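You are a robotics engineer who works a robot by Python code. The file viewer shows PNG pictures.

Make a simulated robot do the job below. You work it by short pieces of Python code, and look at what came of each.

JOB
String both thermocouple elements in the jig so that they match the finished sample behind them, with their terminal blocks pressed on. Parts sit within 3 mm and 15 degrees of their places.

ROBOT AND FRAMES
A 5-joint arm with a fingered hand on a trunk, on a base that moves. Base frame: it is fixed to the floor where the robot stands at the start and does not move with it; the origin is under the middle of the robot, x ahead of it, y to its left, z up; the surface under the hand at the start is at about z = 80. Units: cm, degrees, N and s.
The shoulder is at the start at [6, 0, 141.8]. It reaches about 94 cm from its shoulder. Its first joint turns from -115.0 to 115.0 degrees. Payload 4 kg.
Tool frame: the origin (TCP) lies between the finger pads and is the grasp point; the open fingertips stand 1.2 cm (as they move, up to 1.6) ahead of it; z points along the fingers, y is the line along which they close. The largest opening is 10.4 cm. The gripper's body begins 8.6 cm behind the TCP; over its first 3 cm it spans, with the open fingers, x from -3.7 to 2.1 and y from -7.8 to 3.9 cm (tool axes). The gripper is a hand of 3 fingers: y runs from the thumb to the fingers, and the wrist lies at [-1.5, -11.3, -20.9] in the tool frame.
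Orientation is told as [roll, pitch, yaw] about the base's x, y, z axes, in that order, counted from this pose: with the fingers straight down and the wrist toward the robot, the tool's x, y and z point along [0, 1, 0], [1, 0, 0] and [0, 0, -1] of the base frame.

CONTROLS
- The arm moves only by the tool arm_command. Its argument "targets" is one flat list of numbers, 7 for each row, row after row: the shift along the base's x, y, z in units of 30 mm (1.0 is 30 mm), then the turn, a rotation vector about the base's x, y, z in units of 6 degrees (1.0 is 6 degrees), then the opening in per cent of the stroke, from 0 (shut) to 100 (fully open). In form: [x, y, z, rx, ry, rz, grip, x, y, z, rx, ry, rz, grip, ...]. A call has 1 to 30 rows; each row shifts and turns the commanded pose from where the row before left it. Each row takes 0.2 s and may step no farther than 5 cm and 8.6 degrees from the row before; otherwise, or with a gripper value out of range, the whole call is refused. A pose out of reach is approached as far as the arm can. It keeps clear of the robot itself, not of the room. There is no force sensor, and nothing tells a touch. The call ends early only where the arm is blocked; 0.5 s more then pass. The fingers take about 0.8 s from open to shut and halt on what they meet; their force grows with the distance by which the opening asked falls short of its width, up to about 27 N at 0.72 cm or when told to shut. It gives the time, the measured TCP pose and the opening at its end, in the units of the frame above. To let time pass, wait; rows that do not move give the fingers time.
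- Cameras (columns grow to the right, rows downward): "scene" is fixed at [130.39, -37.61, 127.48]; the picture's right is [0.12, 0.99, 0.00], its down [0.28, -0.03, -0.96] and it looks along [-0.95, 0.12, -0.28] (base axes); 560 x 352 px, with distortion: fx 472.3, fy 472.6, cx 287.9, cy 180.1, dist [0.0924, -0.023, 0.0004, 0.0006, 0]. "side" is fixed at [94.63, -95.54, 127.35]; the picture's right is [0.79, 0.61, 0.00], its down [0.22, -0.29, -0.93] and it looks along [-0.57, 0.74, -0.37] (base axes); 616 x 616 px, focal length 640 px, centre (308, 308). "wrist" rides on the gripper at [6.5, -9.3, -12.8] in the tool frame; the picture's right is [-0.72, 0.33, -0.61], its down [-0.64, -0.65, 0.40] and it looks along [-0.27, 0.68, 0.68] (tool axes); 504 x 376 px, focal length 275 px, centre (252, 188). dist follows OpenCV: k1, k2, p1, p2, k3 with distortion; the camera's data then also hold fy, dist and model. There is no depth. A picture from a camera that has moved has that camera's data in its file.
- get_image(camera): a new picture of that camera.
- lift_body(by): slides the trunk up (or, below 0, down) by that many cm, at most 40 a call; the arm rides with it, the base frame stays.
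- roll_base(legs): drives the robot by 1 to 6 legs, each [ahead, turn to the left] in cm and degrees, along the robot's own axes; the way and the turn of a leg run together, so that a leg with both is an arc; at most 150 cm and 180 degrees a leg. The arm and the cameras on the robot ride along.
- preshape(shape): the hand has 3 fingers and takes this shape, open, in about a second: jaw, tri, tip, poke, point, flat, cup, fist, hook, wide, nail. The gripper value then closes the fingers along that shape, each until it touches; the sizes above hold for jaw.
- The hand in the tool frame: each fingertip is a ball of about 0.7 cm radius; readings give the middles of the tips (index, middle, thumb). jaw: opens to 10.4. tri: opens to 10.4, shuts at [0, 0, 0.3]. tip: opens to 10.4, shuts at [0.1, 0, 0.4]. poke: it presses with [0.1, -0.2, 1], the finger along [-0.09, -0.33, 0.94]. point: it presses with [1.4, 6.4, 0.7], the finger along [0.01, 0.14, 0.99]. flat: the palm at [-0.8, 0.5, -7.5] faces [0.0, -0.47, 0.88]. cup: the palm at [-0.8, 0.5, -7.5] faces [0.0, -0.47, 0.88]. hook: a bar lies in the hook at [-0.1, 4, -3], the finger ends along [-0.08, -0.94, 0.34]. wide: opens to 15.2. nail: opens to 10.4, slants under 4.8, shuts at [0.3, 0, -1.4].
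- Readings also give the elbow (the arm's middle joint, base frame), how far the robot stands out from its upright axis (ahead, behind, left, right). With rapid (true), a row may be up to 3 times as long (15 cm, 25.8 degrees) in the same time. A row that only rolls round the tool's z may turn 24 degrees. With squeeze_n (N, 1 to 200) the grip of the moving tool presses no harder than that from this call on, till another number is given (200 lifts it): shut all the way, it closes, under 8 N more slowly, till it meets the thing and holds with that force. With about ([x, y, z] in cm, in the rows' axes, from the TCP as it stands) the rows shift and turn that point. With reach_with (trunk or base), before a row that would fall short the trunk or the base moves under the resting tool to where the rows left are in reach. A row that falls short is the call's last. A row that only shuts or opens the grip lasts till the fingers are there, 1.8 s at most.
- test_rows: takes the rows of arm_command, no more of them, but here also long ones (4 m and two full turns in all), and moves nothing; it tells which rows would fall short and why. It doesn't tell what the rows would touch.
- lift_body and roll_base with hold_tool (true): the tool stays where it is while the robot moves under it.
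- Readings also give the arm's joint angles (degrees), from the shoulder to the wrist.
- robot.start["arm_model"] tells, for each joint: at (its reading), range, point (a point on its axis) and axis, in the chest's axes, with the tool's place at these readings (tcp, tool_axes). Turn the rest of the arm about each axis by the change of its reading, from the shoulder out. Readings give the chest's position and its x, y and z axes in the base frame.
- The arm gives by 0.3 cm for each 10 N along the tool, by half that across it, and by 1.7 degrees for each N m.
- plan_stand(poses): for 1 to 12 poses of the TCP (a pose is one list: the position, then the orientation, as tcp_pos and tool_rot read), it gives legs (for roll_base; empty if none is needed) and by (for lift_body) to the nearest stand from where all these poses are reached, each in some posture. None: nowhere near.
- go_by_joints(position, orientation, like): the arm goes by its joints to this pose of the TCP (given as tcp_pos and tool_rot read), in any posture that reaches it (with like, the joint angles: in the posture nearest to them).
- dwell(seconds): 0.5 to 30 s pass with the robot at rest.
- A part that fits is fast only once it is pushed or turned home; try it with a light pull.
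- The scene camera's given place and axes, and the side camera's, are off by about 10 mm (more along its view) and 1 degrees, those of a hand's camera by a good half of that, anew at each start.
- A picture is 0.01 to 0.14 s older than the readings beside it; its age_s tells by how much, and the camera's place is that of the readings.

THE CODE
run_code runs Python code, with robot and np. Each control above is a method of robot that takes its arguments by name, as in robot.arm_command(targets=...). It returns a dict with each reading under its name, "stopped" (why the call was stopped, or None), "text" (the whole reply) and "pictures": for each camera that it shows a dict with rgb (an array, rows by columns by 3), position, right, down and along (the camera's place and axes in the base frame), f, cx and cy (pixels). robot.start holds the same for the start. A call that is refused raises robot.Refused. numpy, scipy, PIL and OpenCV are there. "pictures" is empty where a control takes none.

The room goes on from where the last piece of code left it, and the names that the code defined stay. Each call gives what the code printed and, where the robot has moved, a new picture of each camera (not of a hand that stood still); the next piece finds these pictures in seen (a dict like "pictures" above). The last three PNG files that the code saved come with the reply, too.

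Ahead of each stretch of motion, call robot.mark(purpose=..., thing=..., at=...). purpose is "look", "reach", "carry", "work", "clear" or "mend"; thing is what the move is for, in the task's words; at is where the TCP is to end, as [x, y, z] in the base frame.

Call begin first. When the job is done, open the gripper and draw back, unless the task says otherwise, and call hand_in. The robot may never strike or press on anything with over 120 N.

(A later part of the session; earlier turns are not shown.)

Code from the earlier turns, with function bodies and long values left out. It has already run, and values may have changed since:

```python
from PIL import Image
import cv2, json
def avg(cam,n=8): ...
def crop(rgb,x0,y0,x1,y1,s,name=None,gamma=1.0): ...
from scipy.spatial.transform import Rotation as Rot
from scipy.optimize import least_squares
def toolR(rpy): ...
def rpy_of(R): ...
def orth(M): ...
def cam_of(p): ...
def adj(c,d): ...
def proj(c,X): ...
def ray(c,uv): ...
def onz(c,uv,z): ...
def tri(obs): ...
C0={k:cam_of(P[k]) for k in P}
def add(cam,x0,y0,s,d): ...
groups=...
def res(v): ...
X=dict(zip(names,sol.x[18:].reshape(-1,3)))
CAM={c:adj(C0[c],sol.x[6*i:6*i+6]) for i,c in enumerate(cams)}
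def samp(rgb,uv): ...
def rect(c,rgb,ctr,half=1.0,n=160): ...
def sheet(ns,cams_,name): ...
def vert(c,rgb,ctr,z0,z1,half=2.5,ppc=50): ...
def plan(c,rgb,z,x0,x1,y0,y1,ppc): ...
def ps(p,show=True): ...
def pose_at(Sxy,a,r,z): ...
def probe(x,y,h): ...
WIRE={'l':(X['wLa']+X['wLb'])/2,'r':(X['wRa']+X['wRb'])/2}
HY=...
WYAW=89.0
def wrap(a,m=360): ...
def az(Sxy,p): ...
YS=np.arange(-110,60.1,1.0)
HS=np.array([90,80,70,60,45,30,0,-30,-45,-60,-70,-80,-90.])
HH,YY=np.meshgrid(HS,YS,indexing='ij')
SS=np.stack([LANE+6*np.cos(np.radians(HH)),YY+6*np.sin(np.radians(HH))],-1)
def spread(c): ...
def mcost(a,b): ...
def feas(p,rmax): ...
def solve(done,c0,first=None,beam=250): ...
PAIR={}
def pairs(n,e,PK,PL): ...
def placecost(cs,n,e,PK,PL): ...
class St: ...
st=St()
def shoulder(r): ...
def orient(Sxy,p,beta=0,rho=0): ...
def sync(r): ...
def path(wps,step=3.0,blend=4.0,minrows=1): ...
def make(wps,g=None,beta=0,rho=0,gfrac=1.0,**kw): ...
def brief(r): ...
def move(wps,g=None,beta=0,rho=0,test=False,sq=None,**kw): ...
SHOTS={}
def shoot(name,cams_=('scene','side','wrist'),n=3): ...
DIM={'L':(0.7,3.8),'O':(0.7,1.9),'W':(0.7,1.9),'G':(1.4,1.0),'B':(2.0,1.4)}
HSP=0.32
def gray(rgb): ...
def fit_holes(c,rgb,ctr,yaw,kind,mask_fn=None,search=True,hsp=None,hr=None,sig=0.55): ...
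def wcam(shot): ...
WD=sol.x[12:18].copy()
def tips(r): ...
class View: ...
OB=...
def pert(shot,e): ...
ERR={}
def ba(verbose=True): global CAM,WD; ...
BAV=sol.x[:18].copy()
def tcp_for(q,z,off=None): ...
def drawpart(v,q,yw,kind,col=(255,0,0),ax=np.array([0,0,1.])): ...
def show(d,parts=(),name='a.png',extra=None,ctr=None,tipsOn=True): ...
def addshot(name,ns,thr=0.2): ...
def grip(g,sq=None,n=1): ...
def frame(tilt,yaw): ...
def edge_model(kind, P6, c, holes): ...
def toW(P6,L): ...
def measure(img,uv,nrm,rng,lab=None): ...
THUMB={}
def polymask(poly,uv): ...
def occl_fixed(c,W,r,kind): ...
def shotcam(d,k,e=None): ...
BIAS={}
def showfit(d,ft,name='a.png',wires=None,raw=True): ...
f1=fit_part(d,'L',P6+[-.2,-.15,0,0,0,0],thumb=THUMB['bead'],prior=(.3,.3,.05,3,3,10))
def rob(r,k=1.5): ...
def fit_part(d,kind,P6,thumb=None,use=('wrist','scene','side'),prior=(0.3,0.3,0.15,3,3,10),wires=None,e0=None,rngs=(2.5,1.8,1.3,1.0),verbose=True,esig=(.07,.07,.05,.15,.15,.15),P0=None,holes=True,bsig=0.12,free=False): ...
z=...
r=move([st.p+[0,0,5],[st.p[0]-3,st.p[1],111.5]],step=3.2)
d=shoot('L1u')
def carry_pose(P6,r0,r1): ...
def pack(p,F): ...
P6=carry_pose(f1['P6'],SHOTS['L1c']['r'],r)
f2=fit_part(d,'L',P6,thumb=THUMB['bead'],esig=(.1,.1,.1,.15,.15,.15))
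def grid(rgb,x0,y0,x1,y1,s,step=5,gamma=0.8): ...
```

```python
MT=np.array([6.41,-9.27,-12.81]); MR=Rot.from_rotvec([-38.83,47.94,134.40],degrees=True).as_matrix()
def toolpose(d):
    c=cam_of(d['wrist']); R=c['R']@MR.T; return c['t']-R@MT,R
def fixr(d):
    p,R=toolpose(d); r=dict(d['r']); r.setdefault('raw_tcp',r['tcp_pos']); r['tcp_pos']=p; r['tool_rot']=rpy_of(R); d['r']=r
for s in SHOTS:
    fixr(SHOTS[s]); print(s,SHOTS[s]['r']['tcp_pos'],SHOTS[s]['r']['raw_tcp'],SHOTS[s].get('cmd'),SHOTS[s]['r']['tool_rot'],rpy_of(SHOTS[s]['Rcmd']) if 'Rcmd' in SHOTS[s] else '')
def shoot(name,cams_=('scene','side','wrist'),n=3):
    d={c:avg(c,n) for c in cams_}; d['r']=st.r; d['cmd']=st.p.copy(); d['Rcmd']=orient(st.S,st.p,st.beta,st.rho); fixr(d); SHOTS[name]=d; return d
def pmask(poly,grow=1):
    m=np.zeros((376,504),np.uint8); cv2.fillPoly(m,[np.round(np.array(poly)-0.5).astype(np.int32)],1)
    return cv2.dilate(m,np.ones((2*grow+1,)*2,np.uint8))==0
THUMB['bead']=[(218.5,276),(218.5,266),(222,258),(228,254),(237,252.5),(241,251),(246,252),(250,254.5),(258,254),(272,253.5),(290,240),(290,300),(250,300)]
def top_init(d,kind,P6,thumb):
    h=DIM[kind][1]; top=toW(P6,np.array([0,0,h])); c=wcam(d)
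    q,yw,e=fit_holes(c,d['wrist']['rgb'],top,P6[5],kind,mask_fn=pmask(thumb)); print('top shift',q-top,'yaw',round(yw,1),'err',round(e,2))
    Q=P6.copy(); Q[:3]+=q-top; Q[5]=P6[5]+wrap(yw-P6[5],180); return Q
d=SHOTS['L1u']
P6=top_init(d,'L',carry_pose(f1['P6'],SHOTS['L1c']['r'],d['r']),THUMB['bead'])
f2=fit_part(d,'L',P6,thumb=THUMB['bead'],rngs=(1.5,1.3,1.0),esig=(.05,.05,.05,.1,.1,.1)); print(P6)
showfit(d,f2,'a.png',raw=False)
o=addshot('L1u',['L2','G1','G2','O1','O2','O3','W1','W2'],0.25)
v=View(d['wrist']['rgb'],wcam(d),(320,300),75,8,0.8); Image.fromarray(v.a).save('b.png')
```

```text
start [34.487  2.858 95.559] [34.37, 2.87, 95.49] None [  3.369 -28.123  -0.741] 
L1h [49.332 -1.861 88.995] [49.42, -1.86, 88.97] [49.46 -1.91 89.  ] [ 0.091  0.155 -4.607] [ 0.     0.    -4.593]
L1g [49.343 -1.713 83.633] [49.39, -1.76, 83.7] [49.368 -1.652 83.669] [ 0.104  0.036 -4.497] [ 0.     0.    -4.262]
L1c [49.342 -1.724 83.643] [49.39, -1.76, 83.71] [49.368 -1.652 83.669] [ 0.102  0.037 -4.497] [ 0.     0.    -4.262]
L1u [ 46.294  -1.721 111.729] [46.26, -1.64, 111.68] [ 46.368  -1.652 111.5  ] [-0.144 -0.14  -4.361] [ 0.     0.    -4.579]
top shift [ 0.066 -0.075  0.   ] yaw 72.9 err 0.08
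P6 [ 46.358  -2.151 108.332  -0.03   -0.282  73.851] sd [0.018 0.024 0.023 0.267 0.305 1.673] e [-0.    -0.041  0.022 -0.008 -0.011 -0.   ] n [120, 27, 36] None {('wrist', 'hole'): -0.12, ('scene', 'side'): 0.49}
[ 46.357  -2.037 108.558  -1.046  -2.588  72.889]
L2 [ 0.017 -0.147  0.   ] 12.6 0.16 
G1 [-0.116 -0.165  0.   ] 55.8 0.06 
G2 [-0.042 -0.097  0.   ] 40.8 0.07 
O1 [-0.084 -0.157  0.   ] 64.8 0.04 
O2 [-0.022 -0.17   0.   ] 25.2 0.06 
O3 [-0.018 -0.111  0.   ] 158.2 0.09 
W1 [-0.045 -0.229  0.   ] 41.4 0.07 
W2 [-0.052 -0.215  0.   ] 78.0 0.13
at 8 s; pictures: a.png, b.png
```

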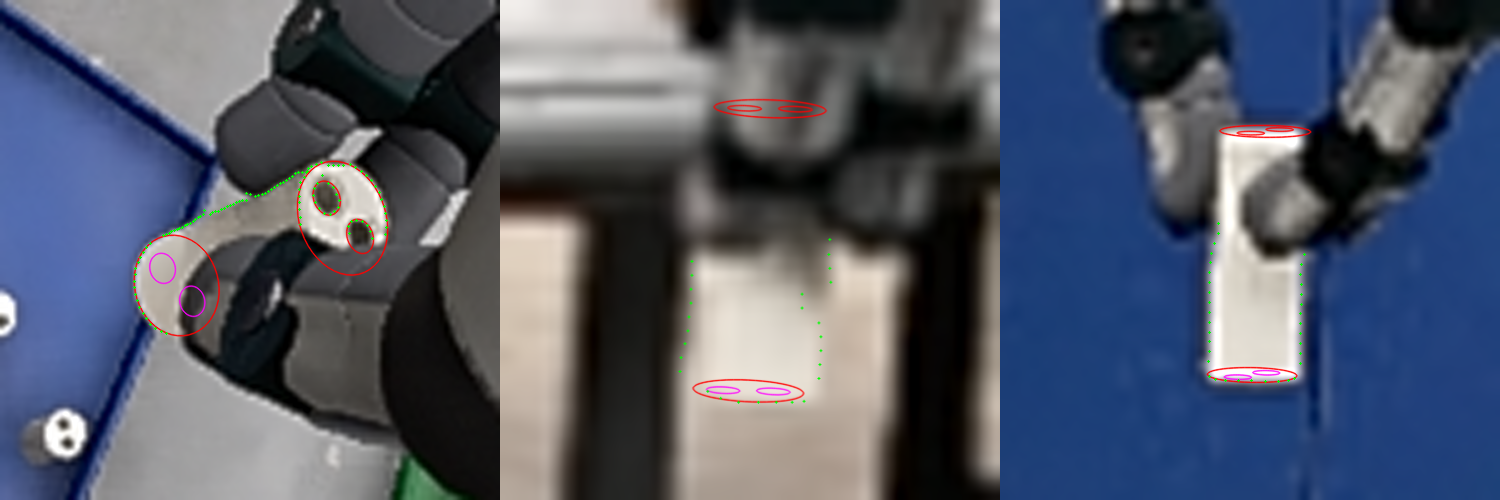

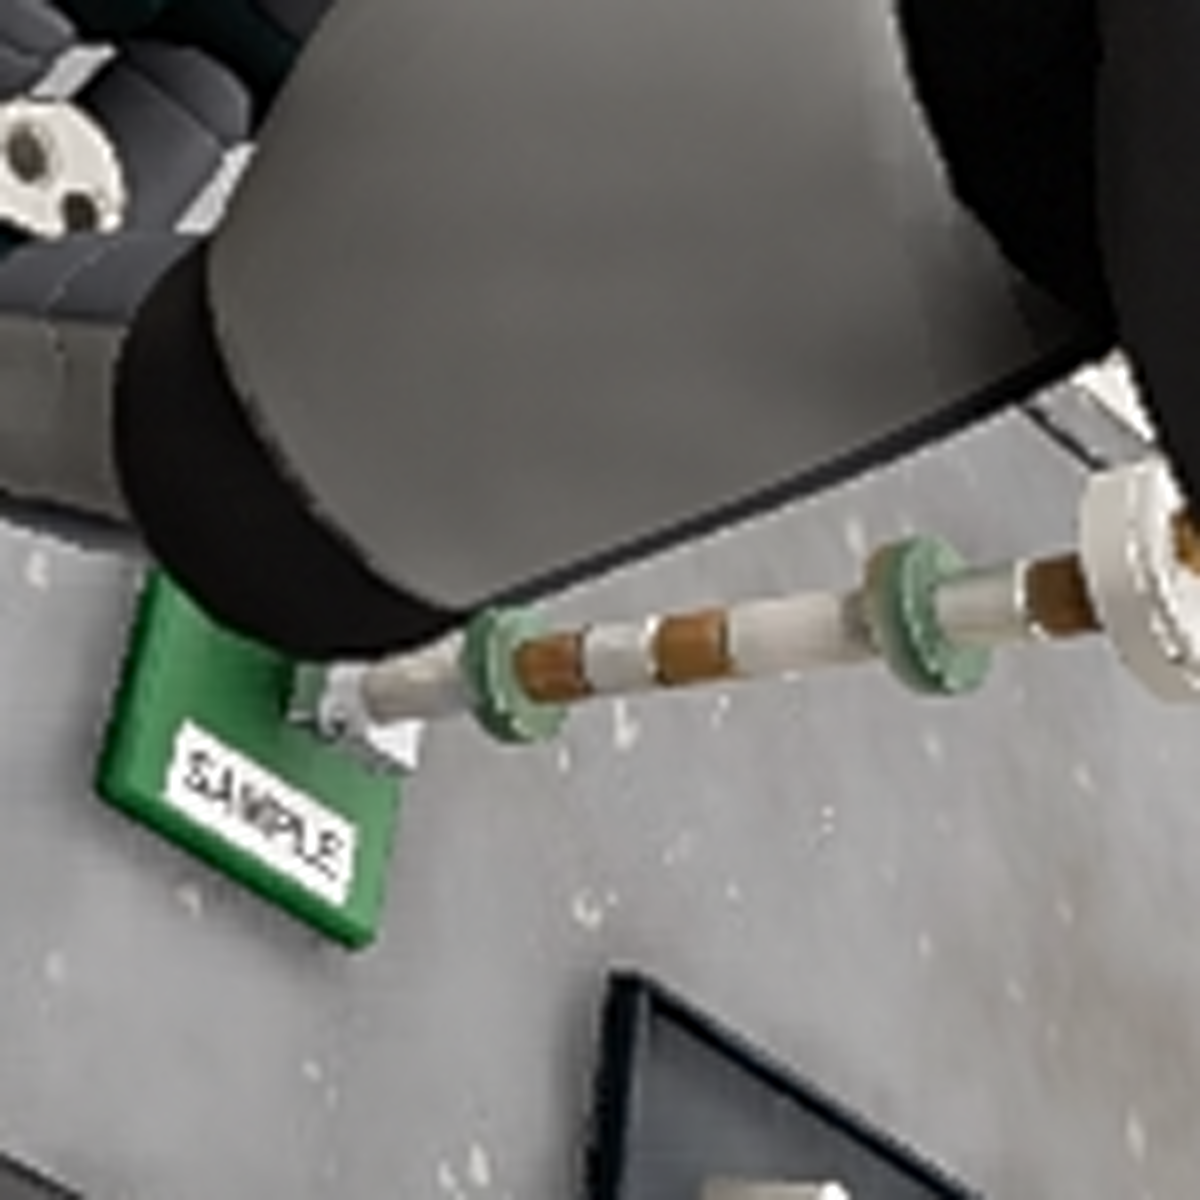

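```python
for n,(q,yw,e) in o.items():
    if n in ('G1','W1'): HY[n]=yw
HY.update(L2=14,G2=39.5,O1=64.7,O2=25.7,O3=158.7,W2=75)
ba()
SAMPLE=(X['s3a']+X['s3b'])/2
def clear_ok(p,a):
    f=np.stack([np.cos(np.radians(a)),np.sin(np.radians(a))],-1); l=np.stack([-f[...,1],f[...,0]],-1); ok=np.ones(np.shape(a),bool)
    for ob in (WIRE['l'],WIRE['r'],SAMPLE):
        dv=ob[:2]-p[:2]; y=(dv*f).sum(-1); x=(dv*l).sum(-1)
        ok&=np.hypot(x-6.4,y+9.5)>8.0
        ok&=np.hypot(x-2,y+10)>8.0
        ok&=np.hypot(x+1.5,y-np.clip(y,-22,-7))>9.5
        ok&=np.hypot(x+0.5,y-np.clip(y,-7,4))>6.5
    return ok
def feas(p,rmax):
    a,r=az(SS,p); ok=(r<rmax)&(r>38)&(np.abs(wrap(a-HH))<105)
    if p[2]<90: ok&=clear_ok(p,a)
    return a,np.where(ok,np.maximum(0,r-66)*0.15,1e6)
PAIR.clear()
DONE={'l':[],'r':[]}
def basepose(r=None):
    r=r or st.r; ax=np.array(r['chest axes'][0]); return np.array([r['chest position'][0],r['chest position'][1],np.degrees(np.arctan2(ax[1],ax[0]))])
def here_cost():
    b=basepose(); c0=np.full(HH.shape,1e6); c0[np.argmin(abs(HS-b[2])),np.argmin(abs(YS-b[1]))]=0; return c0
def printplan(pl,k=20):
    for p in pl[:k]: print(p[0],p[1],[float(v) for v in p[2]],[float(v) for v in p[3]])
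def plan_held(n,e,a2,k=6):
    a,c=feas(WIRE[e],76); c0=spread(here_cost())+c+np.where(abs(a-a2)<0.8,0,1e6)
    dn={x:list(DONE[x]) for x in 'lr'}; dn[e].append(n); out=[]
    for hi in range(len(HS)):
        yi=c0[hi].argmin()
        if c0[hi,yi]<1e5 and c0[hi,yi]<c0.min()+6:
            cc=np.full(HH.shape,1e6); cc[hi,yi]=c0[hi,yi]
            tot,pl=solve(dn,cc,beam=100) if len(dn['l'])+len(dn['r'])<20 else (c0[hi,yi],[])
            out.append((tot,YS[yi],HS[hi],pl))
    out.sort(key=lambda t:t[0]); print([(round(t[0],1),float(t[1]),float(t[2])) for t in out]); printplan(out[0][3],k); return out
out=plan_held('L1','l',11.1,20)
```

```text
cost 34.91023695844969 348
[[-0.035 -0.67   0.588  0.406 -0.236  0.271]
 [ 0.035  0.811  0.982  0.345  0.045  0.499]
 [ 0.267 -0.422 -0.255 -0.155  0.266  0.295]]
{'L1g': [-0.01, 0.01, 0.03, 0.02, 0.0, -0.0], 'L1h': [0.05, -0.02, -0.0, -0.04, -0.02, 0.01], 'L1u': [0.02, 0.02, -0.04, 0.07, -0.04, 0.01], 'start': [-0.07, -0.01, 0.01, -0.03, 0.03, -0.06]}
[]
{'l': array([ 42.14 , -25.528, 104.684]), 'r': array([ 41.936, -36.528, 104.657])} [45.577 -3.999 82.243] [49.407 -1.87  84.135]
[(np.float64(132.9), -30.0, -90.0), (np.float64(135.4), -42.0, 90.0), (np.float64(136.4), -30.0, -80.0), (np.float64(136.9), -30.0, -70.0), (np.float64(137.4), -31.0, -60.0), (np.float64(138.1), -31.0, -45.0), (np.float64(138.9), -42.0, 80.0), (np.float64(139.4), -42.0, 70.0), (np.float64(139.6), -33.0, -30.0), (np.float64(139.8), -41.0, 60.0), (np.float64(140.5), -40.0, 45.0), (np.float64(141.1), -39.0, 30.0), (np.float64(141.3), -35.0, 0.0)]
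L4 r [-30.0, -90.0, -27.0] [17.0, -90.0, -45.0]
G1 l [17.0, -90.0, -19.0] [-33.0, -90.0, 14.0]
O1 l [20.0, -90.0, -20.0] [-24.0, -90.0, 3.0]
G4 r [-24.0, -90.0, -39.0] [-83.0, -45.0, 47.0]
O5 r [-83.0, -45.0, 41.0] [-83.0, -45.0, 47.0]
W4 r [-83.0, -45.0, 30.0] [-3.0, -90.0, -31.0]
W2 l [-3.0, -90.0, -1.0] [-33.0, -90.0, 14.0]
O6 r [-33.0, -90.0, -23.0] [-32.0, -90.0, 0.0]
O3 l [-7.0, -90.0, 15.0] [32.0, 0.0, -54.0]
L2 l [32.0, 0.0, -28.0] [-85.0, 90.0, 46.0]
L3 r [-85.0, 90.0, 25.0] [-73.0, 90.0, 30.0]
G3 r [-85.0, 90.0, 24.0] [9.0, 45.0, -49.0]
G2 l [9.0, 90.0, -10.0] [-73.0, 90.0, 39.0]
W3 r [-73.0, 90.0, 18.0] [-50.0, 90.0, 7.0]
W1 l [-20.0, 90.0, 0.0] [-87.0, 90.0, 47.0]
O4 r [-87.0, 90.0, 33.0] [18.0, 45.0, -54.0]
O2 l [18.0, 45.0, -24.0] [-73.0, 90.0, 39.0]
B2 r [-73.0, 90.0, 4.0] [-37.0, 90.0, -8.0]
B1 l [-37.0, 90.0, 29.0] [-76.0, 90.0, 41.0]
at 8 s; pictures: none, as the robot has not moved
```

```python
def after_base(r,b0):
    b1=basepose(r); dh=np.radians(b1[2]-b0[2]); Rz=np.array([[np.cos(dh),-np.sin(dh)],[np.sin(dh),np.cos(dh)]])
    p=st.p.copy(); p[:2]=Rz@(p[:2]-b0[:2])+b1[:2]; p[2]+=r['chest position'][2]-st.r['chest position'][2]
    st.r=r; st.S=shoulder(r); st.p=p; st.log.append(r['text']); brief(r); print('base',b1,r['chest axes'][2])
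    if r['stopped']: raise RuntimeError(r['text'])
def drive(legs):
    b0=basepose(); r=robot.roll_base(legs=[[float(a),float(t)] for a,t in legs]); after_base(r,b0); return r
def lift(by):
    b0=basepose(); r=robot.lift_body(by=float(by)); after_base(r,b0); return r
r=drive([[-11,-90],[37,0]]); print(r['text']); print(az(st.S,WIRE['l']))
```

```text
t 14.6 tcp [-9.64, -76.16, 111.55] cmd [ -9.756 -76.04  111.53 ] rot [0.1, -0.1, -95.4] gap 0.62 base [-7.21, -29.57, -90.8] chest [-7.4, -29.78, 141.88] J [4.5, 34.7, 0.0, 140.6, 0.0, -32.4, 0.1] 
base [ -7.4   -29.78  -90.785] [0.0001, -0.0007, 1.0]
clock: 14.6
tcp_pos: [-9.64, -76.16, 111.55]
tool_rot: [0.1, -0.1, -95.4]
finger_gap: 0.62
shape: jaw
fingertips: [[0.7, 0.7, 0.4], [-1.03, 0.79, 0.43], [0.1, -1.28, 0.22]]
joint angles: [4.5, 34.7, 0.0, 140.6, 0.0, -32.4, 0.1]
elbow: [-9.61, -58.11, 167.44]
trunk travel left (down, up): [-93.1, 5.9]
robot x, y, heading: [-7.21, -29.57, -90.8]
stands out: [51.3, 28.6, 32.6, 32.6]
chest position: [-7.4, -29.78, 141.88]
chest axes: [[-0.0137, -0.9999, -0.0007], [0.9999, -0.0137, -0.0001], [0.0001, -0.0007, 1.0]]
(np.float64(9.976326139637926), np.float64(50.670414460565446))
at 15 s; pictures: scene, wrist, side
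```

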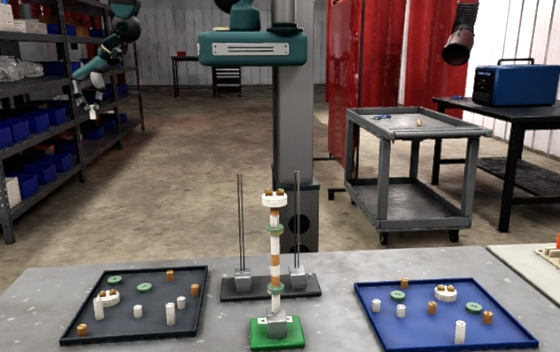

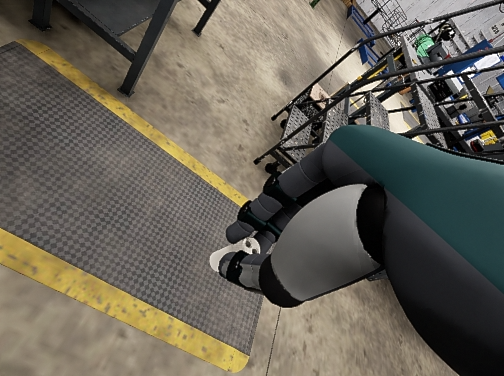

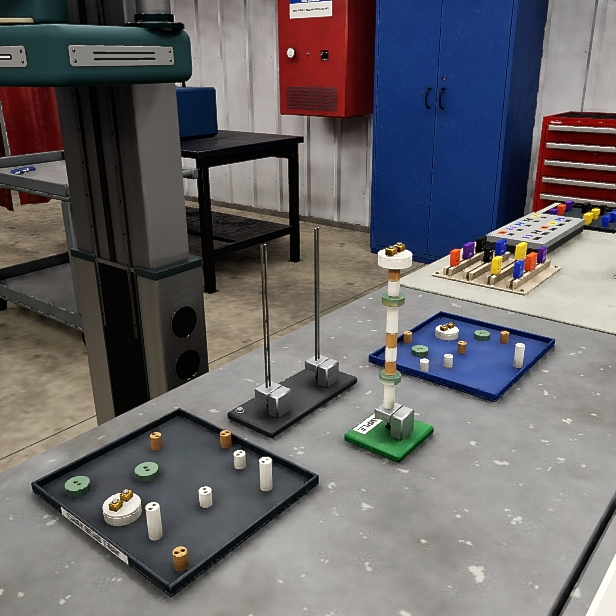

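```python
d=shoot('lane'); c=wcam(d)
for n,uv in dict(mat1=(20,41),mat2=(255,203),mat3=(245,372),mat4=(0,262),ladder=(256,163),ladder2=(273,117),bench=(124,92),bench2=(197,30)).items(): print(n,onz(c,uv,0))
def polar(p0,p1,n=8,z=None):
    a=np.array(p0[:2])-st.S; b=np.array(p1[:2])-st.S; h=np.radians(basepose()[2])
    t0=wrap(np.arctan2(a[1],a[0])-h,2*np.pi); t1=wrap(np.arctan2(b[1],b[0])-h,2*np.pi); out=[]
    for s in np.linspace(0,1,n+1)[1:]:
        t=h+t0+(t1-t0)*s; rr=np.linalg.norm(a)+(np.linalg.norm(b)-np.linalg.norm(a))*s
        out.append(np.r_[st.S+rr*np.array([np.cos(t),np.sin(t)]),p0[2]+(p1[2]-p0[2])*s])
    return out
def inhand(ft,d):
    fn,Rr=pert(d,ft['e']); p=fn(d['r']['tcp_pos']); R=Rr@toolR(d['r']['tool_rot'])
    return (ft['P6'][:3]-p)@R, R.T@frame(ft['P6'][3:5],ft['P6'][5])
st.hold=inhand(f2,SHOTS['L1u']); print(st.hold)
def tcp_hold(q,beta=0,rho=0):
    p=np.array(q,float)
    for i in range(4): p=q-orient(st.S,p,beta,rho)@st.hold[0]
    return p
p=tcp_hold(WIRE['l']+[0,0,1.2]); print(p)
move(polar(st.p,np.r_[p[:2],111])+[p],step=4.2,test=True)
```

```text
mat1 [  74.538 -172.665    0.   ]
mat2 [ -69.892 -179.255    0.   ]
mat3 [-93.032 -89.927   0.   ]
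mat4 [ 15.799 -89.126   0.   ]
ladder [ -60.472 -210.737    0.   ]
ladder2 [ -60.352 -271.512    0.   ]
bench [  30.063 -187.169   -0.   ]
bench2 [  29.341 -290.849    0.   ]
(array([-0.374,  0.084,  3.42 ]), array([[ 0.979,  0.204, -0.002],
       [ 0.204, -0.979, -0.002],
       [-0.003,  0.002, -1.   ]]))
[ 41.991 -25.175 109.304]
23 every row is in reach
fingertips at the last pose, as now bent (base frame): [[42.6, -24.4, 109.1], [43.0, -26.1, 109.0], [40.7, -25.3, 109.1]]
at 15 s; pictures: scene, wrist, side
```

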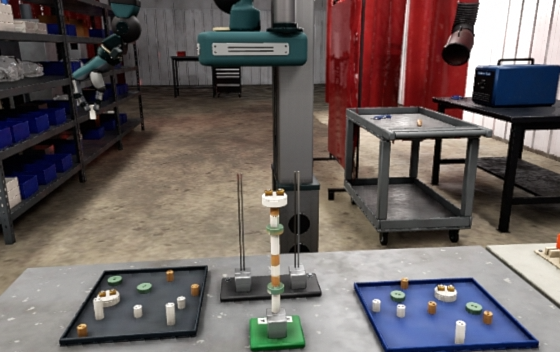

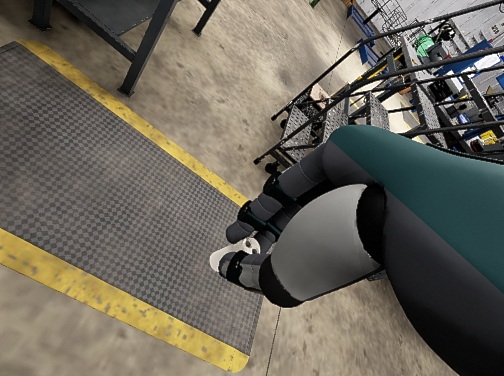

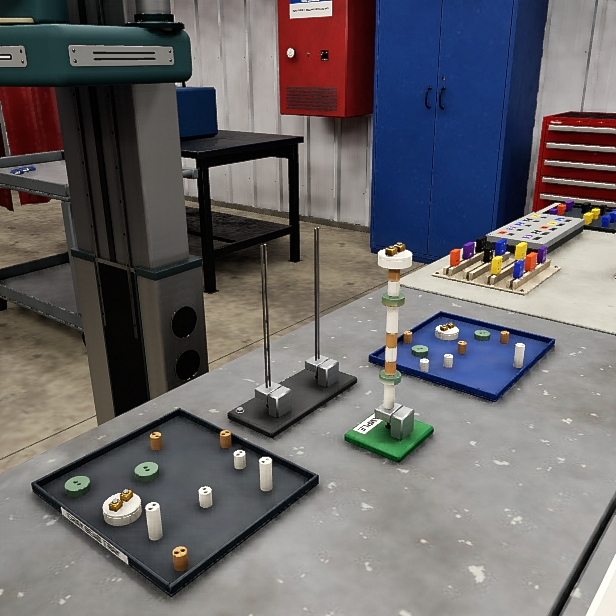

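```python
r=move(polar(st.p,np.r_[p[:2],111])+[p],step=4.2)
d=shoot('L1w'); print(d['r']['tcp_pos'],d['r']['tool_rot'])
def wire_lines(e):
    u=HSP*np.array([np.cos(np.radians(WYAW)),np.sin(np.radians(WYAW)),0]); return [(WIRE[e]+s*u,WIRE[e]+s*u-[0,0,20.3]) for s in (-1,1)]
def held_pose(d):
    R=toolR(d['r']['tool_rot']); return pack(d['r']['tcp_pos']+R@st.hold[0],R@st.hold[1])
P6=held_pose(d); print(P6)
ft=fit_part(d,'L',P6,thumb=THUMB['bead'],rngs=(1.8,1.3,1.0),esig=(.07,.07,.05,.1,.1,.1))
showfit(d,ft,'a.png',wires='l')
Image.fromarray(grid(d['wrist']['rgb'],120,220,270,340,8)).save('b.png')
```

```text
t 20.3 tcp [42.02, -25.27, 109.35] cmd [ 41.991 -25.175 109.304] rot [0.1, 0.0, 10.2] gap 0.46 base [-7.21, -29.55, -90.7] chest [-7.33, -29.67, 141.81] J [-101.0, 44.1, 0.0, 120.7, 0.0, -21.8, 0.2] 
[ 41.959 -25.345 109.399] [ 0.063  0.085 10.099]
[ 42.101 -25.695 105.979   0.211  -0.01   88.311]
P6 [ 41.954 -25.366 106.127   1.37   -1.648  86.499] sd [0.018 0.016 0.021 0.239 0.349 1.566] e [-0.037  0.248 -0.025  0.007  0.022 -0.   ] n [118, 25, 38] None {('wrist', 'hole'): -0.17}
at 20 s; pictures: scene, wrist, side, a.png, b.png
```

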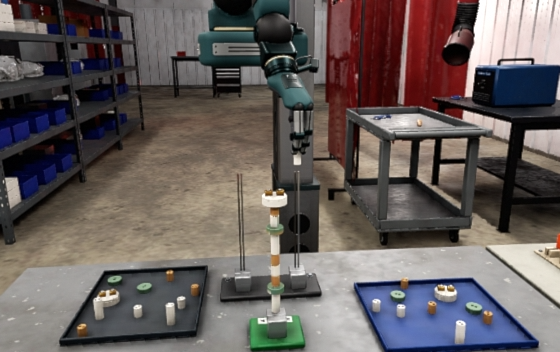

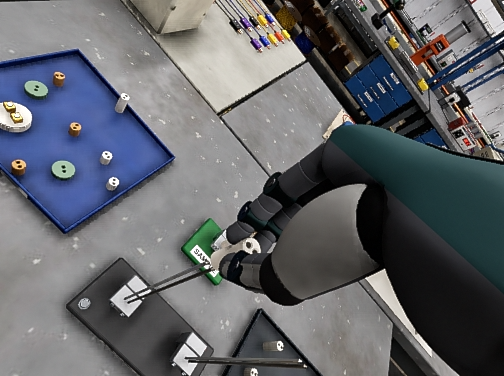

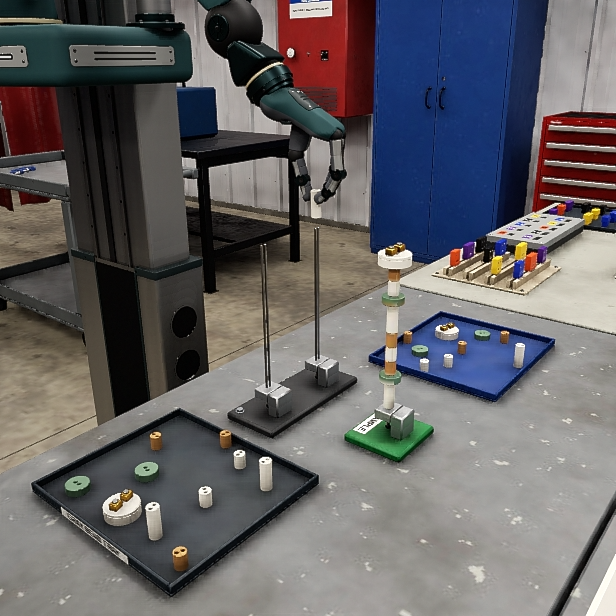

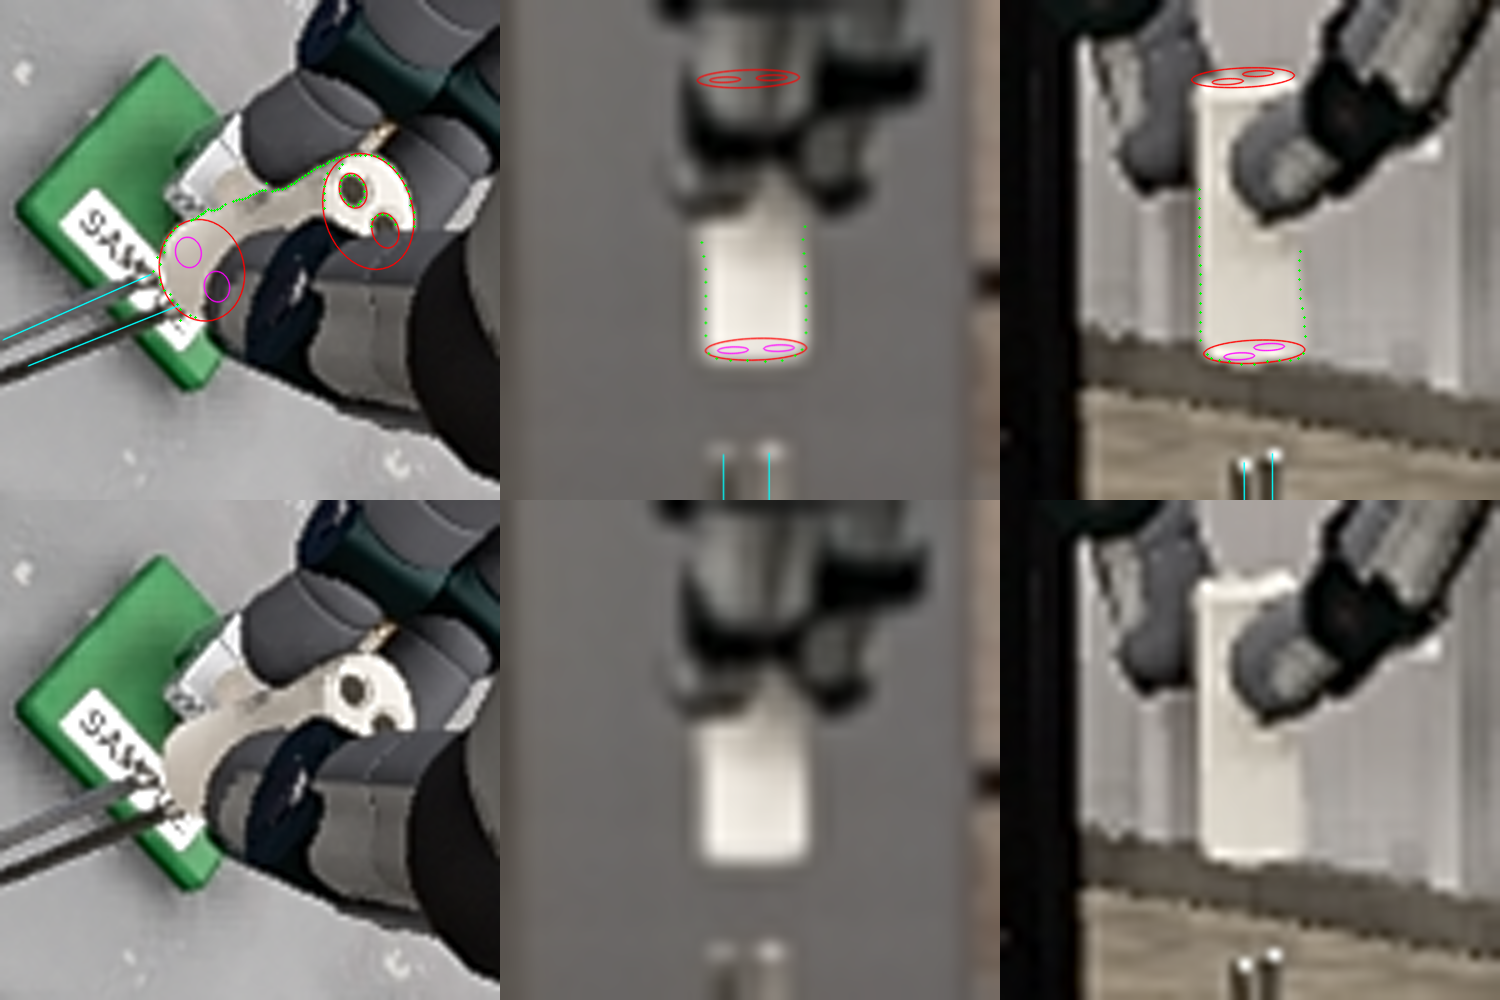

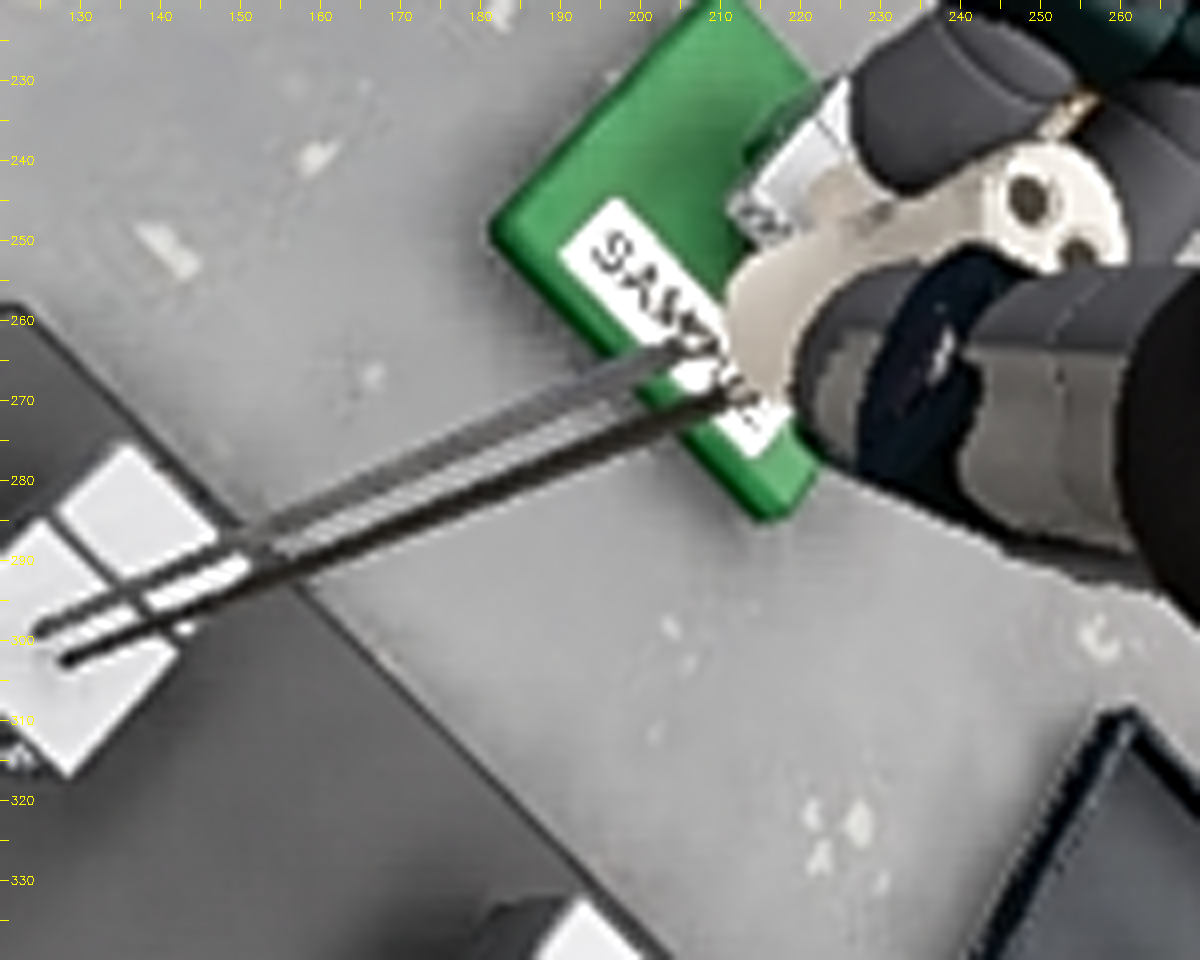

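```python
WR=0.135
def wire_meas(d,c,e,P6,kind,thumb,rng,zr=(0.5,9),step=0.2):
    out=[[],[],[],[]]; lines=wire_lines(e); r_,h=DIM[kind]
    t=np.linspace(0,2*np.pi,24); u=np.stack([np.cos(t),np.sin(t),0*t],1)*r_
    hull=cv2.convexHull(proj(c,toW(P6,np.vstack([u,u+[0,0,h]]))).astype(np.float32))[:,0]
    zmin=STACK[e]+0.8
    for i,(a,b) in enumerate(lines):
        zs=np.arange(zr[0],zr[1],step); Cc=a-zs[:,None]*[0,0,1]; Cc=Cc[Cc[:,2]>zmin+1.2]
        if len(Cc)==0: continue
        sd_=np.cross(a-c['t'],[0,0,1]); sd_/=np.linalg.norm(sd_); oth=(lines[1-i][0]-a)@sd_
        for s in (1,-1):
            if oth*s>0 and abs(oth)<2*WR+0.13: continue
            W=Cc+s*WR*sd_; uv=proj(c,W); t2=proj(c,W+[0,0,0.01])-uv; t2/=np.linalg.norm(t2,axis=1)[:,None]; n=np.stack([-t2[:,1],t2[:,0]],1)
            n*=np.sign(((proj(c,W+s*sd_*0.01)-uv)*n).sum(1))[:,None]
            off,g,pk=measure(d['wrist']['rgb'],uv,n,min(rng,1.5),np.array(['hole']*len(uv)))
            ok=pk&(g>15)&~polymask(hull,uv)
            if thumb is not None: ok&=~polymask(thumb,uv)
            for o_,v_ in zip(out,(W[ok],(uv+n*off[:,None])[ok],n[ok],(0.35+8/np.maximum(g,1))[ok])): o_.append(v_)
    return [np.concatenate(o_) if o_ else np.zeros(0) for o_ in out]
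STACK={'l':84.45,'r':84.45}
o=addshot('L1w',['L2','G1','G2','O1','O2','O3','W1','W2'],0.25)
Image.fromarray(np.hstack([grid(d['wrist']['rgb'],175,335,315,376,8)])).save('b.png')
Image.fromarray(np.hstack([grid(d['wrist']['rgb'],110,280,150,315,14),grid(d['wrist']['rgb'],190,245,230,280,14)])).save('c.png')
```

```text
L2 [-0.078 -0.17   0.   ] 12.3 0.26 skip
G1 [-0.077 -0.154  0.   ] 58.1 0.08 
G2 [-0.082 -0.135  0.   ] 40.1 0.1 
O1 [-0.085 -0.139  0.   ] 68.6 0.08 
O2 [-0.083 -0.155  0.   ] 23.8 0.12 
O3 [-0.084 -0.156  0.   ] 156.0 0.13 
W1 [-0.139 -0.174  0.   ] 42.5 0.14 
W2 [-0.099 -0.168  0.   ] 78.3 0.18
at 20 s; pictures: b.png, c.png
```

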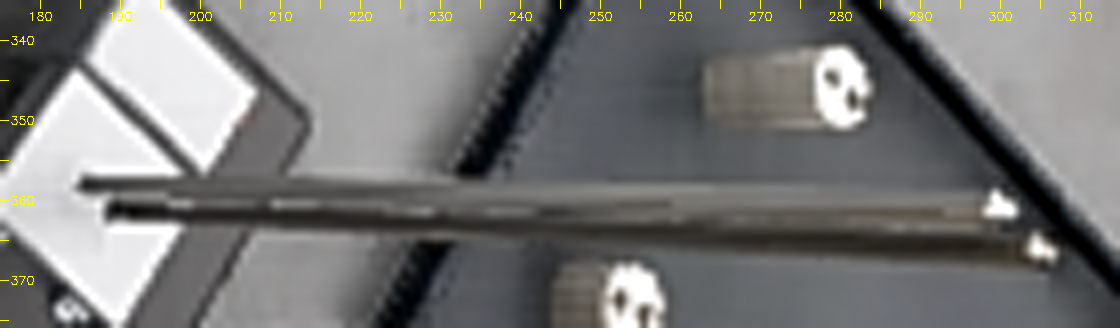

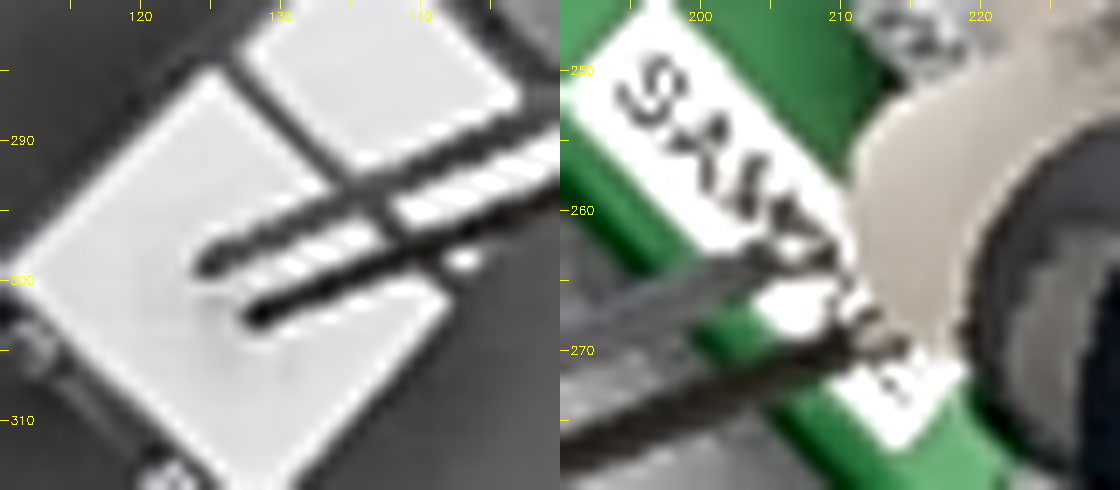

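```python
for k,uv,s in [('bLb',(124.8,298.8),.3),('bLa',(128.4,302.7),.3),('bRb',(185.8,358.0),.3),('bRa',(189.0,361.5),.3),('wRb',(300.0,360.6),.4),('wRa',(305.2,366.0),.4),('wLb',(207.3,262.6),.6),('wLa',(212.3,268.8),.6),('L3',(280.2,346.0),.4),('W3',(254.2,373.6),.5)]:
    OB.append(('L1w','wrist',k,np.array(uv),s))
def add_held(name,ft,sig=0.2):
    d=SHOTS[name]; n='h_'+name; L=np.array([0,0,DIM[ft['kind']][1]*0.3]); X[n]=toW(ft['P6'],L)
    for k in ('wrist','scene','side'): OB.append((name,k,n,proj(shotcam(d,k,ft['e']),X[n]),sig*(1.5 if k=='wrist' else 1)))
fl=fit_part(d,'L',ft['P6'],thumb=THUMB['bead'],rngs=(1.3,1.0),e0=ft['e'],esig=(.5,.5,.5,.1,.1,.1)); add_held('L1w',fl)
fl=fit_part(SHOTS['L1u'],'L',f2['P6'],thumb=THUMB['bead'],rngs=(1.3,1.0),esig=(.5,.5,.5,.1,.1,.1)); add_held('L1u',fl,0.3)
import inspect
ESIG=lambda s: np.array([.05,.05,.05,.1,.1,.1]) if s in ('start','L1h','L1g','L1c','L1u') else np.array([.2,.2,.06,.1,.1,.15])
from scipy.sparse import lil_matrix
def ba(verbose=True):
    global CAM,WD
    shots=sorted({o[0] for o in OB if o[1]=='wrist' or isinstance(o[2],tuple)}); pn=sorted({o[2] for o in OB if isinstance(o[2],str)})
    ns=len(shots); W0={s:cam_of(SHOTS[s]['wrist']) for s in shots}; T0={s:tips(SHOTS[s]['r']) for s in shots}; ES=np.array([ESIG(s) for s in shots])
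    byc={}
    for o in OB: byc.setdefault((o[0] if (o[1]=='wrist' or isinstance(o[2],tuple)) else None,o[1]),[]).append(o)
    arr={k:(np.array([o[3] for o in v]),np.array([o[4] for o in v])[:,None]) for k,v in byc.items()}
    uw=2*HSP*np.array([np.cos(np.radians(WYAW)),np.sin(np.radians(WYAW)),0])
    def unpack(v):
        cs={k:adj(C0[k],v[6*i:6*i+6]) for i,k in enumerate(['scene','side'])}
        return cs,v[12:18],dict(zip(shots,v[18:18+6*ns].reshape(-1,6))),dict(zip(pn,v[18+6*ns:].reshape(-1,3)))
    def f(v,detail=False):
        cs,wd,E,Xp=unpack(v); r=[]; det=[]
        for (s,cn),os_ in byc.items():
            if s: fn,Rr=pert(SHOTS[s],E[s])
            if cn=='wrist': cc=adj(W0[s],wd); cc['t']=fn(cc['t']); cc['R']=Rr@cc['R']
            else: cc=cs[cn]
            W=np.array([Xp[o[2]] if isinstance(o[2],str) else fn(T0[s][o[2][1]]) for o in os_])
            e=proj(cc,W)-arr[s,cn][0]; r.append(rob((e/arr[s,cn][1]).ravel(),2.5))
            if detail: det+=[(o[0],o[1],o[2],np.round(x,1).tolist()) for o,x in zip(os_,e) if np.abs(x).max()>2.5*o[4]]
        r+= [v[:12]/np.array([.7,.7,1.2,.7,.7,.7]*2),v[12:18]/0.4,(v[18:18+6*ns].reshape(-1,6)/ES).ravel()]
        for g in groups+[['wLa','wLb','wRa','wRb']]:
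            z=np.array([Xp[n][2] for n in g]); r.append((z-z.mean())/0.015)
        r.append([(Xp['L1'][2]-Xp['O1'][2]-1.9)/0.03,(Xp['O1'][2]-Xp['G1'][2]-0.9)/0.03])
        for a in 'LR':
            for b in 'ab': r.append((Xp['w'+a+b][:2]-Xp['b'+a+b][:2])/0.06)
            for b in 'wb': r.append((Xp[b+a+'b']-Xp[b+a+'a']-uw)/0.04)
        return det if detail else np.concatenate(r)
    v0=np.r_[BAV[:18],np.concatenate([ERR.get(s,np.zeros(6)) for s in shots]),np.concatenate([X[n] for n in pn])]
    s_=least_squares(f,v0,max_nfev=12); cs,wd,E,Xp=unpack(s_.x)
    BAV[:]=s_.x[:18]; CAM.update(cs); WD=wd; ERR.update(E); X.update(Xp)
    X['B1']=(X['s1a']+X['s1b'])/2; X['B2']=(X['s2a']+X['s2b'])/2
    WIRE.update({'l':(X['wLa']+X['wLb'])/2,'r':(X['wRa']+X['wRb'])/2})
    if verbose:
        print('cost',s_.cost,len(s_.fun)); print(BAV.reshape(3,6)); print({k:np.round(e,2).tolist() for k,e in list(E.items())}); print(f(s_.x,True)); print(WIRE,X['O1'],X['L1'])
ba()
for k in ['wLa','wLb','bLa','bLb','wRa','wRb','bRa','bRb']: print(k,X[k])
P6=ft['P6'].copy(); P6[:3]+=X['h_L1w']-toW(P6,np.array([0,0,3.8*0.3]))
ft=fit_part(d,'L',P6,thumb=THUMB['bead'],rngs=(1.3,1.0,1.0),e0=ERR['L1w'],esig=(.25,.25,.08,.1,.1,.15),wires='l'); print('offset',ft['P6'][:3]-WIRE['l'])
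for use in (('wrist',),('scene','side')):
    f_=fit_part(d,'L',ft['P6'],thumb=THUMB['bead'],rngs=(1.0,),e0=ft['e'],esig=(.25,.25,.08,.1,.1,.15),wires='l' if len(use)==1 else None,use=use); print(use,f_['P6'][:3]-WIRE['l'])
showfit(d,ft,'a.png',wires='l',raw=False)
```

```text
P6 [ 41.937 -25.349 106.122   1.449  -1.531  86.786] sd [0.019 0.016 0.022 0.302 0.47  1.642] e [-0.16   0.316  0.112 -0.013  0.018  0.   ] n [115, 25, 38] None {('wrist', 'hole'): -0.14}
P6 [ 46.357  -2.246 108.49    0.182  -0.323  73.98 ] sd [0.022 0.032 0.025 0.367 0.411 1.712] e [ 0.092 -0.162  0.136  0.002 -0.012 -0.   ] n [118, 24, 32] None {('wrist', 'hole'): -0.12, ('scene', 'side'): 0.24, ('side', 'side'): 0.09}
cost 44.618405660812975 416
[[-0.038 -0.584  0.446  0.465 -0.258  0.262]
 [ 0.114  0.862  0.851  0.37  -0.006  0.515]
 [ 0.255 -0.413 -0.246 -0.135  0.305  0.323]]
{'L1g': [0.0, 0.01, 0.03, 0.03, 0.01, -0.0], 'L1h': [0.05, -0.02, 0.0, -0.03, -0.02, 0.01], 'L1u': [0.02, 0.01, -0.03, 0.1, -0.01, -0.0], 'L1w': [0.05, 0.17, -0.03, -0.03, -0.07, 0.01], 'start': [-0.08, -0.01, 0.02, -0.03, 0.05, -0.05]}
[('L1u', 'scene', 'h_L1u', [0.9, 0.1])]
{'l': array([ 42.146, -25.557, 104.683]), 'r': array([ 42.006, -36.573, 104.681])} [45.592 -4.    82.239] [49.421 -1.874 84.131]
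wLa [ 42.132 -25.879 104.681]
wLb [ 42.161 -25.235 104.686]
bLa [ 42.151 -25.879  84.447]
bLb [ 42.181 -25.231  84.446]
wRa [ 41.998 -36.899 104.68 ]
wRb [ 42.013 -36.247 104.681]
bRa [ 41.993 -36.914  84.45 ]
bRb [ 42.019 -36.275  84.446]
P6 [ 41.982 -25.391 106.141   1.237  -1.799  86.36 ] sd [0.018 0.014 0.022 0.235 0.372 1.577] e [-0.022  0.236 -0.003 -0.02   0.004 -0.007] n [119, 25, 37] 171 {('wrist', 'hole'): -0.17}
offset [-0.165  0.166  1.458]
P6 [ 42.118 -25.449 106.101   1.324  -1.861  86.339] sd [0.099 0.051 0.102 0.276 0.442 1.587] e [ 0.068  0.192  0.011 -0.032  0.011 -0.027] n [118] 171 {('wrist', 'hole'): -0.16}
('wrist',) [-0.028  0.108  1.418]
P6 [ 41.942 -25.395 106.147   1.089   0.118  85.978] sd [0.03  0.027 0.024 1.452 1.439 9.922] e [-0.  0. -0. -0.  0.  0.] n [25, 37] None {}
('scene', 'side') [-0.204  0.162  1.464]
at 20 s; pictures: a.png
```

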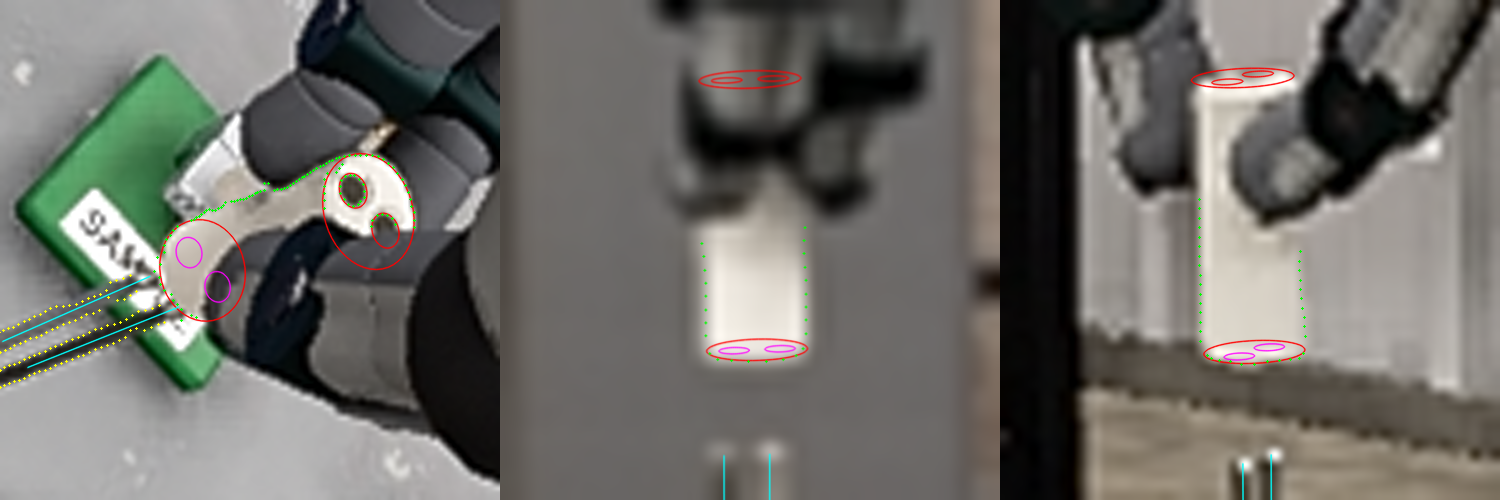

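```python
WYAW=88.7
def align(ft,d,e,dz,gain=1.0,wt=1.0,fix_tilt=True,shift=(0,0)):
    """command that brings the part's foot to the wire axis, dz above the tips"""
    st.hold=inhand(ft,d); P6=ft['P6']; Rc=orient(st.S,st.p,st.beta,st.rho); F=frame(P6[3:5],P6[5]); off=st.hold[0]
    goal=np.r_[P6[:2]+gain*(WIRE[e][:2]+shift-P6[:2]),WIRE[e][2]+dz]; b_cmd=st.p+Rc@off+(goal-P6[:3])
    def pose(v):
        p=st.p.copy()
        for i in range(3): R=orient(st.S,p,*v); p=b_cmd-R@off
        return p,pack(goal,R@Rc.T@F)
    v=np.array([st.beta,st.rho],float)
    if fix_tilt: v=least_squares(lambda u:np.r_[pose(u)[1][3:5]*wt,wrap(pose(u)[1][5]-WYAW,180)/3,(u-v)/3.5],v).x
    p,Q=pose(v); print('cmd',p,'beta,rho',v,'expect',Q); st.expect=Q
    return p,v
def look(name,kind,e,thumb,P6=None,show_=True,**kw):
    d=shoot(name); P6=st.expect if P6 is None else P6
    # start the tool error so that the hand view agrees with the known hold
    e0=np.r_[P6[:3]-held_pose(d)[:3],0,0,0]
    ft=fit_part(d,kind,P6,thumb=thumb,rngs=(1.5,1.2,1.0),e0=e0,esig=(.25,.25,.1,.1,.1,.15),wires=e,**kw)
    print('offset',ft['P6'][:3]-WIRE[e],'tilt',ft['P6'][3:5],'yaw err',round(wrap(ft['P6'][5]-WYAW,180),1),'hold',inhand(ft,d)[0],'was',st.hold[0])
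    if show_: showfit(d,ft,'a.png',wires=e)
    return d,ft
p,v=align(ft,d,'l',0.35)
r=move([p],beta=v[0],rho=v[1],step=0.6)
d,ft=look('L1w2','L','l',THUMB['bead'])
```

```text
cmd [ 42.242 -25.272 108.19 ] beta,rho [-1.834 -1.535] expect [ 42.146 -25.557 105.033   0.038  -0.145  87.55 ]
t 21.1 tcp [42.4, -25.28, 108.29] cmd [ 42.242 -25.272 108.19 ] rot [-0.8, 1.9, 11.3] gap 0.46 base [-7.21, -29.55, -90.7] chest [-7.32, -29.67, 141.81] J [-101.0, 46.0, 0.0, 118.3, 0.0, -19.4, -1.5] 
P6 [ 42.23  -25.58  105.006   0.146   0.117  87.942] sd [0.017 0.014 0.022 0.235 0.376 1.559] e [ 0.147 -0.015  0.034 -0.02   0.007 -0.035] n [119, 24, 38] 158 {('wrist', 'hole'): -0.16}
offset [ 0.083 -0.024  0.322] tilt [0.146 0.117] yaw err -0.8 hold [-0.251 -0.055  3.207] was [-0.288  0.     3.255]
at 21 s; pictures: scene, wrist, side, a.png
```

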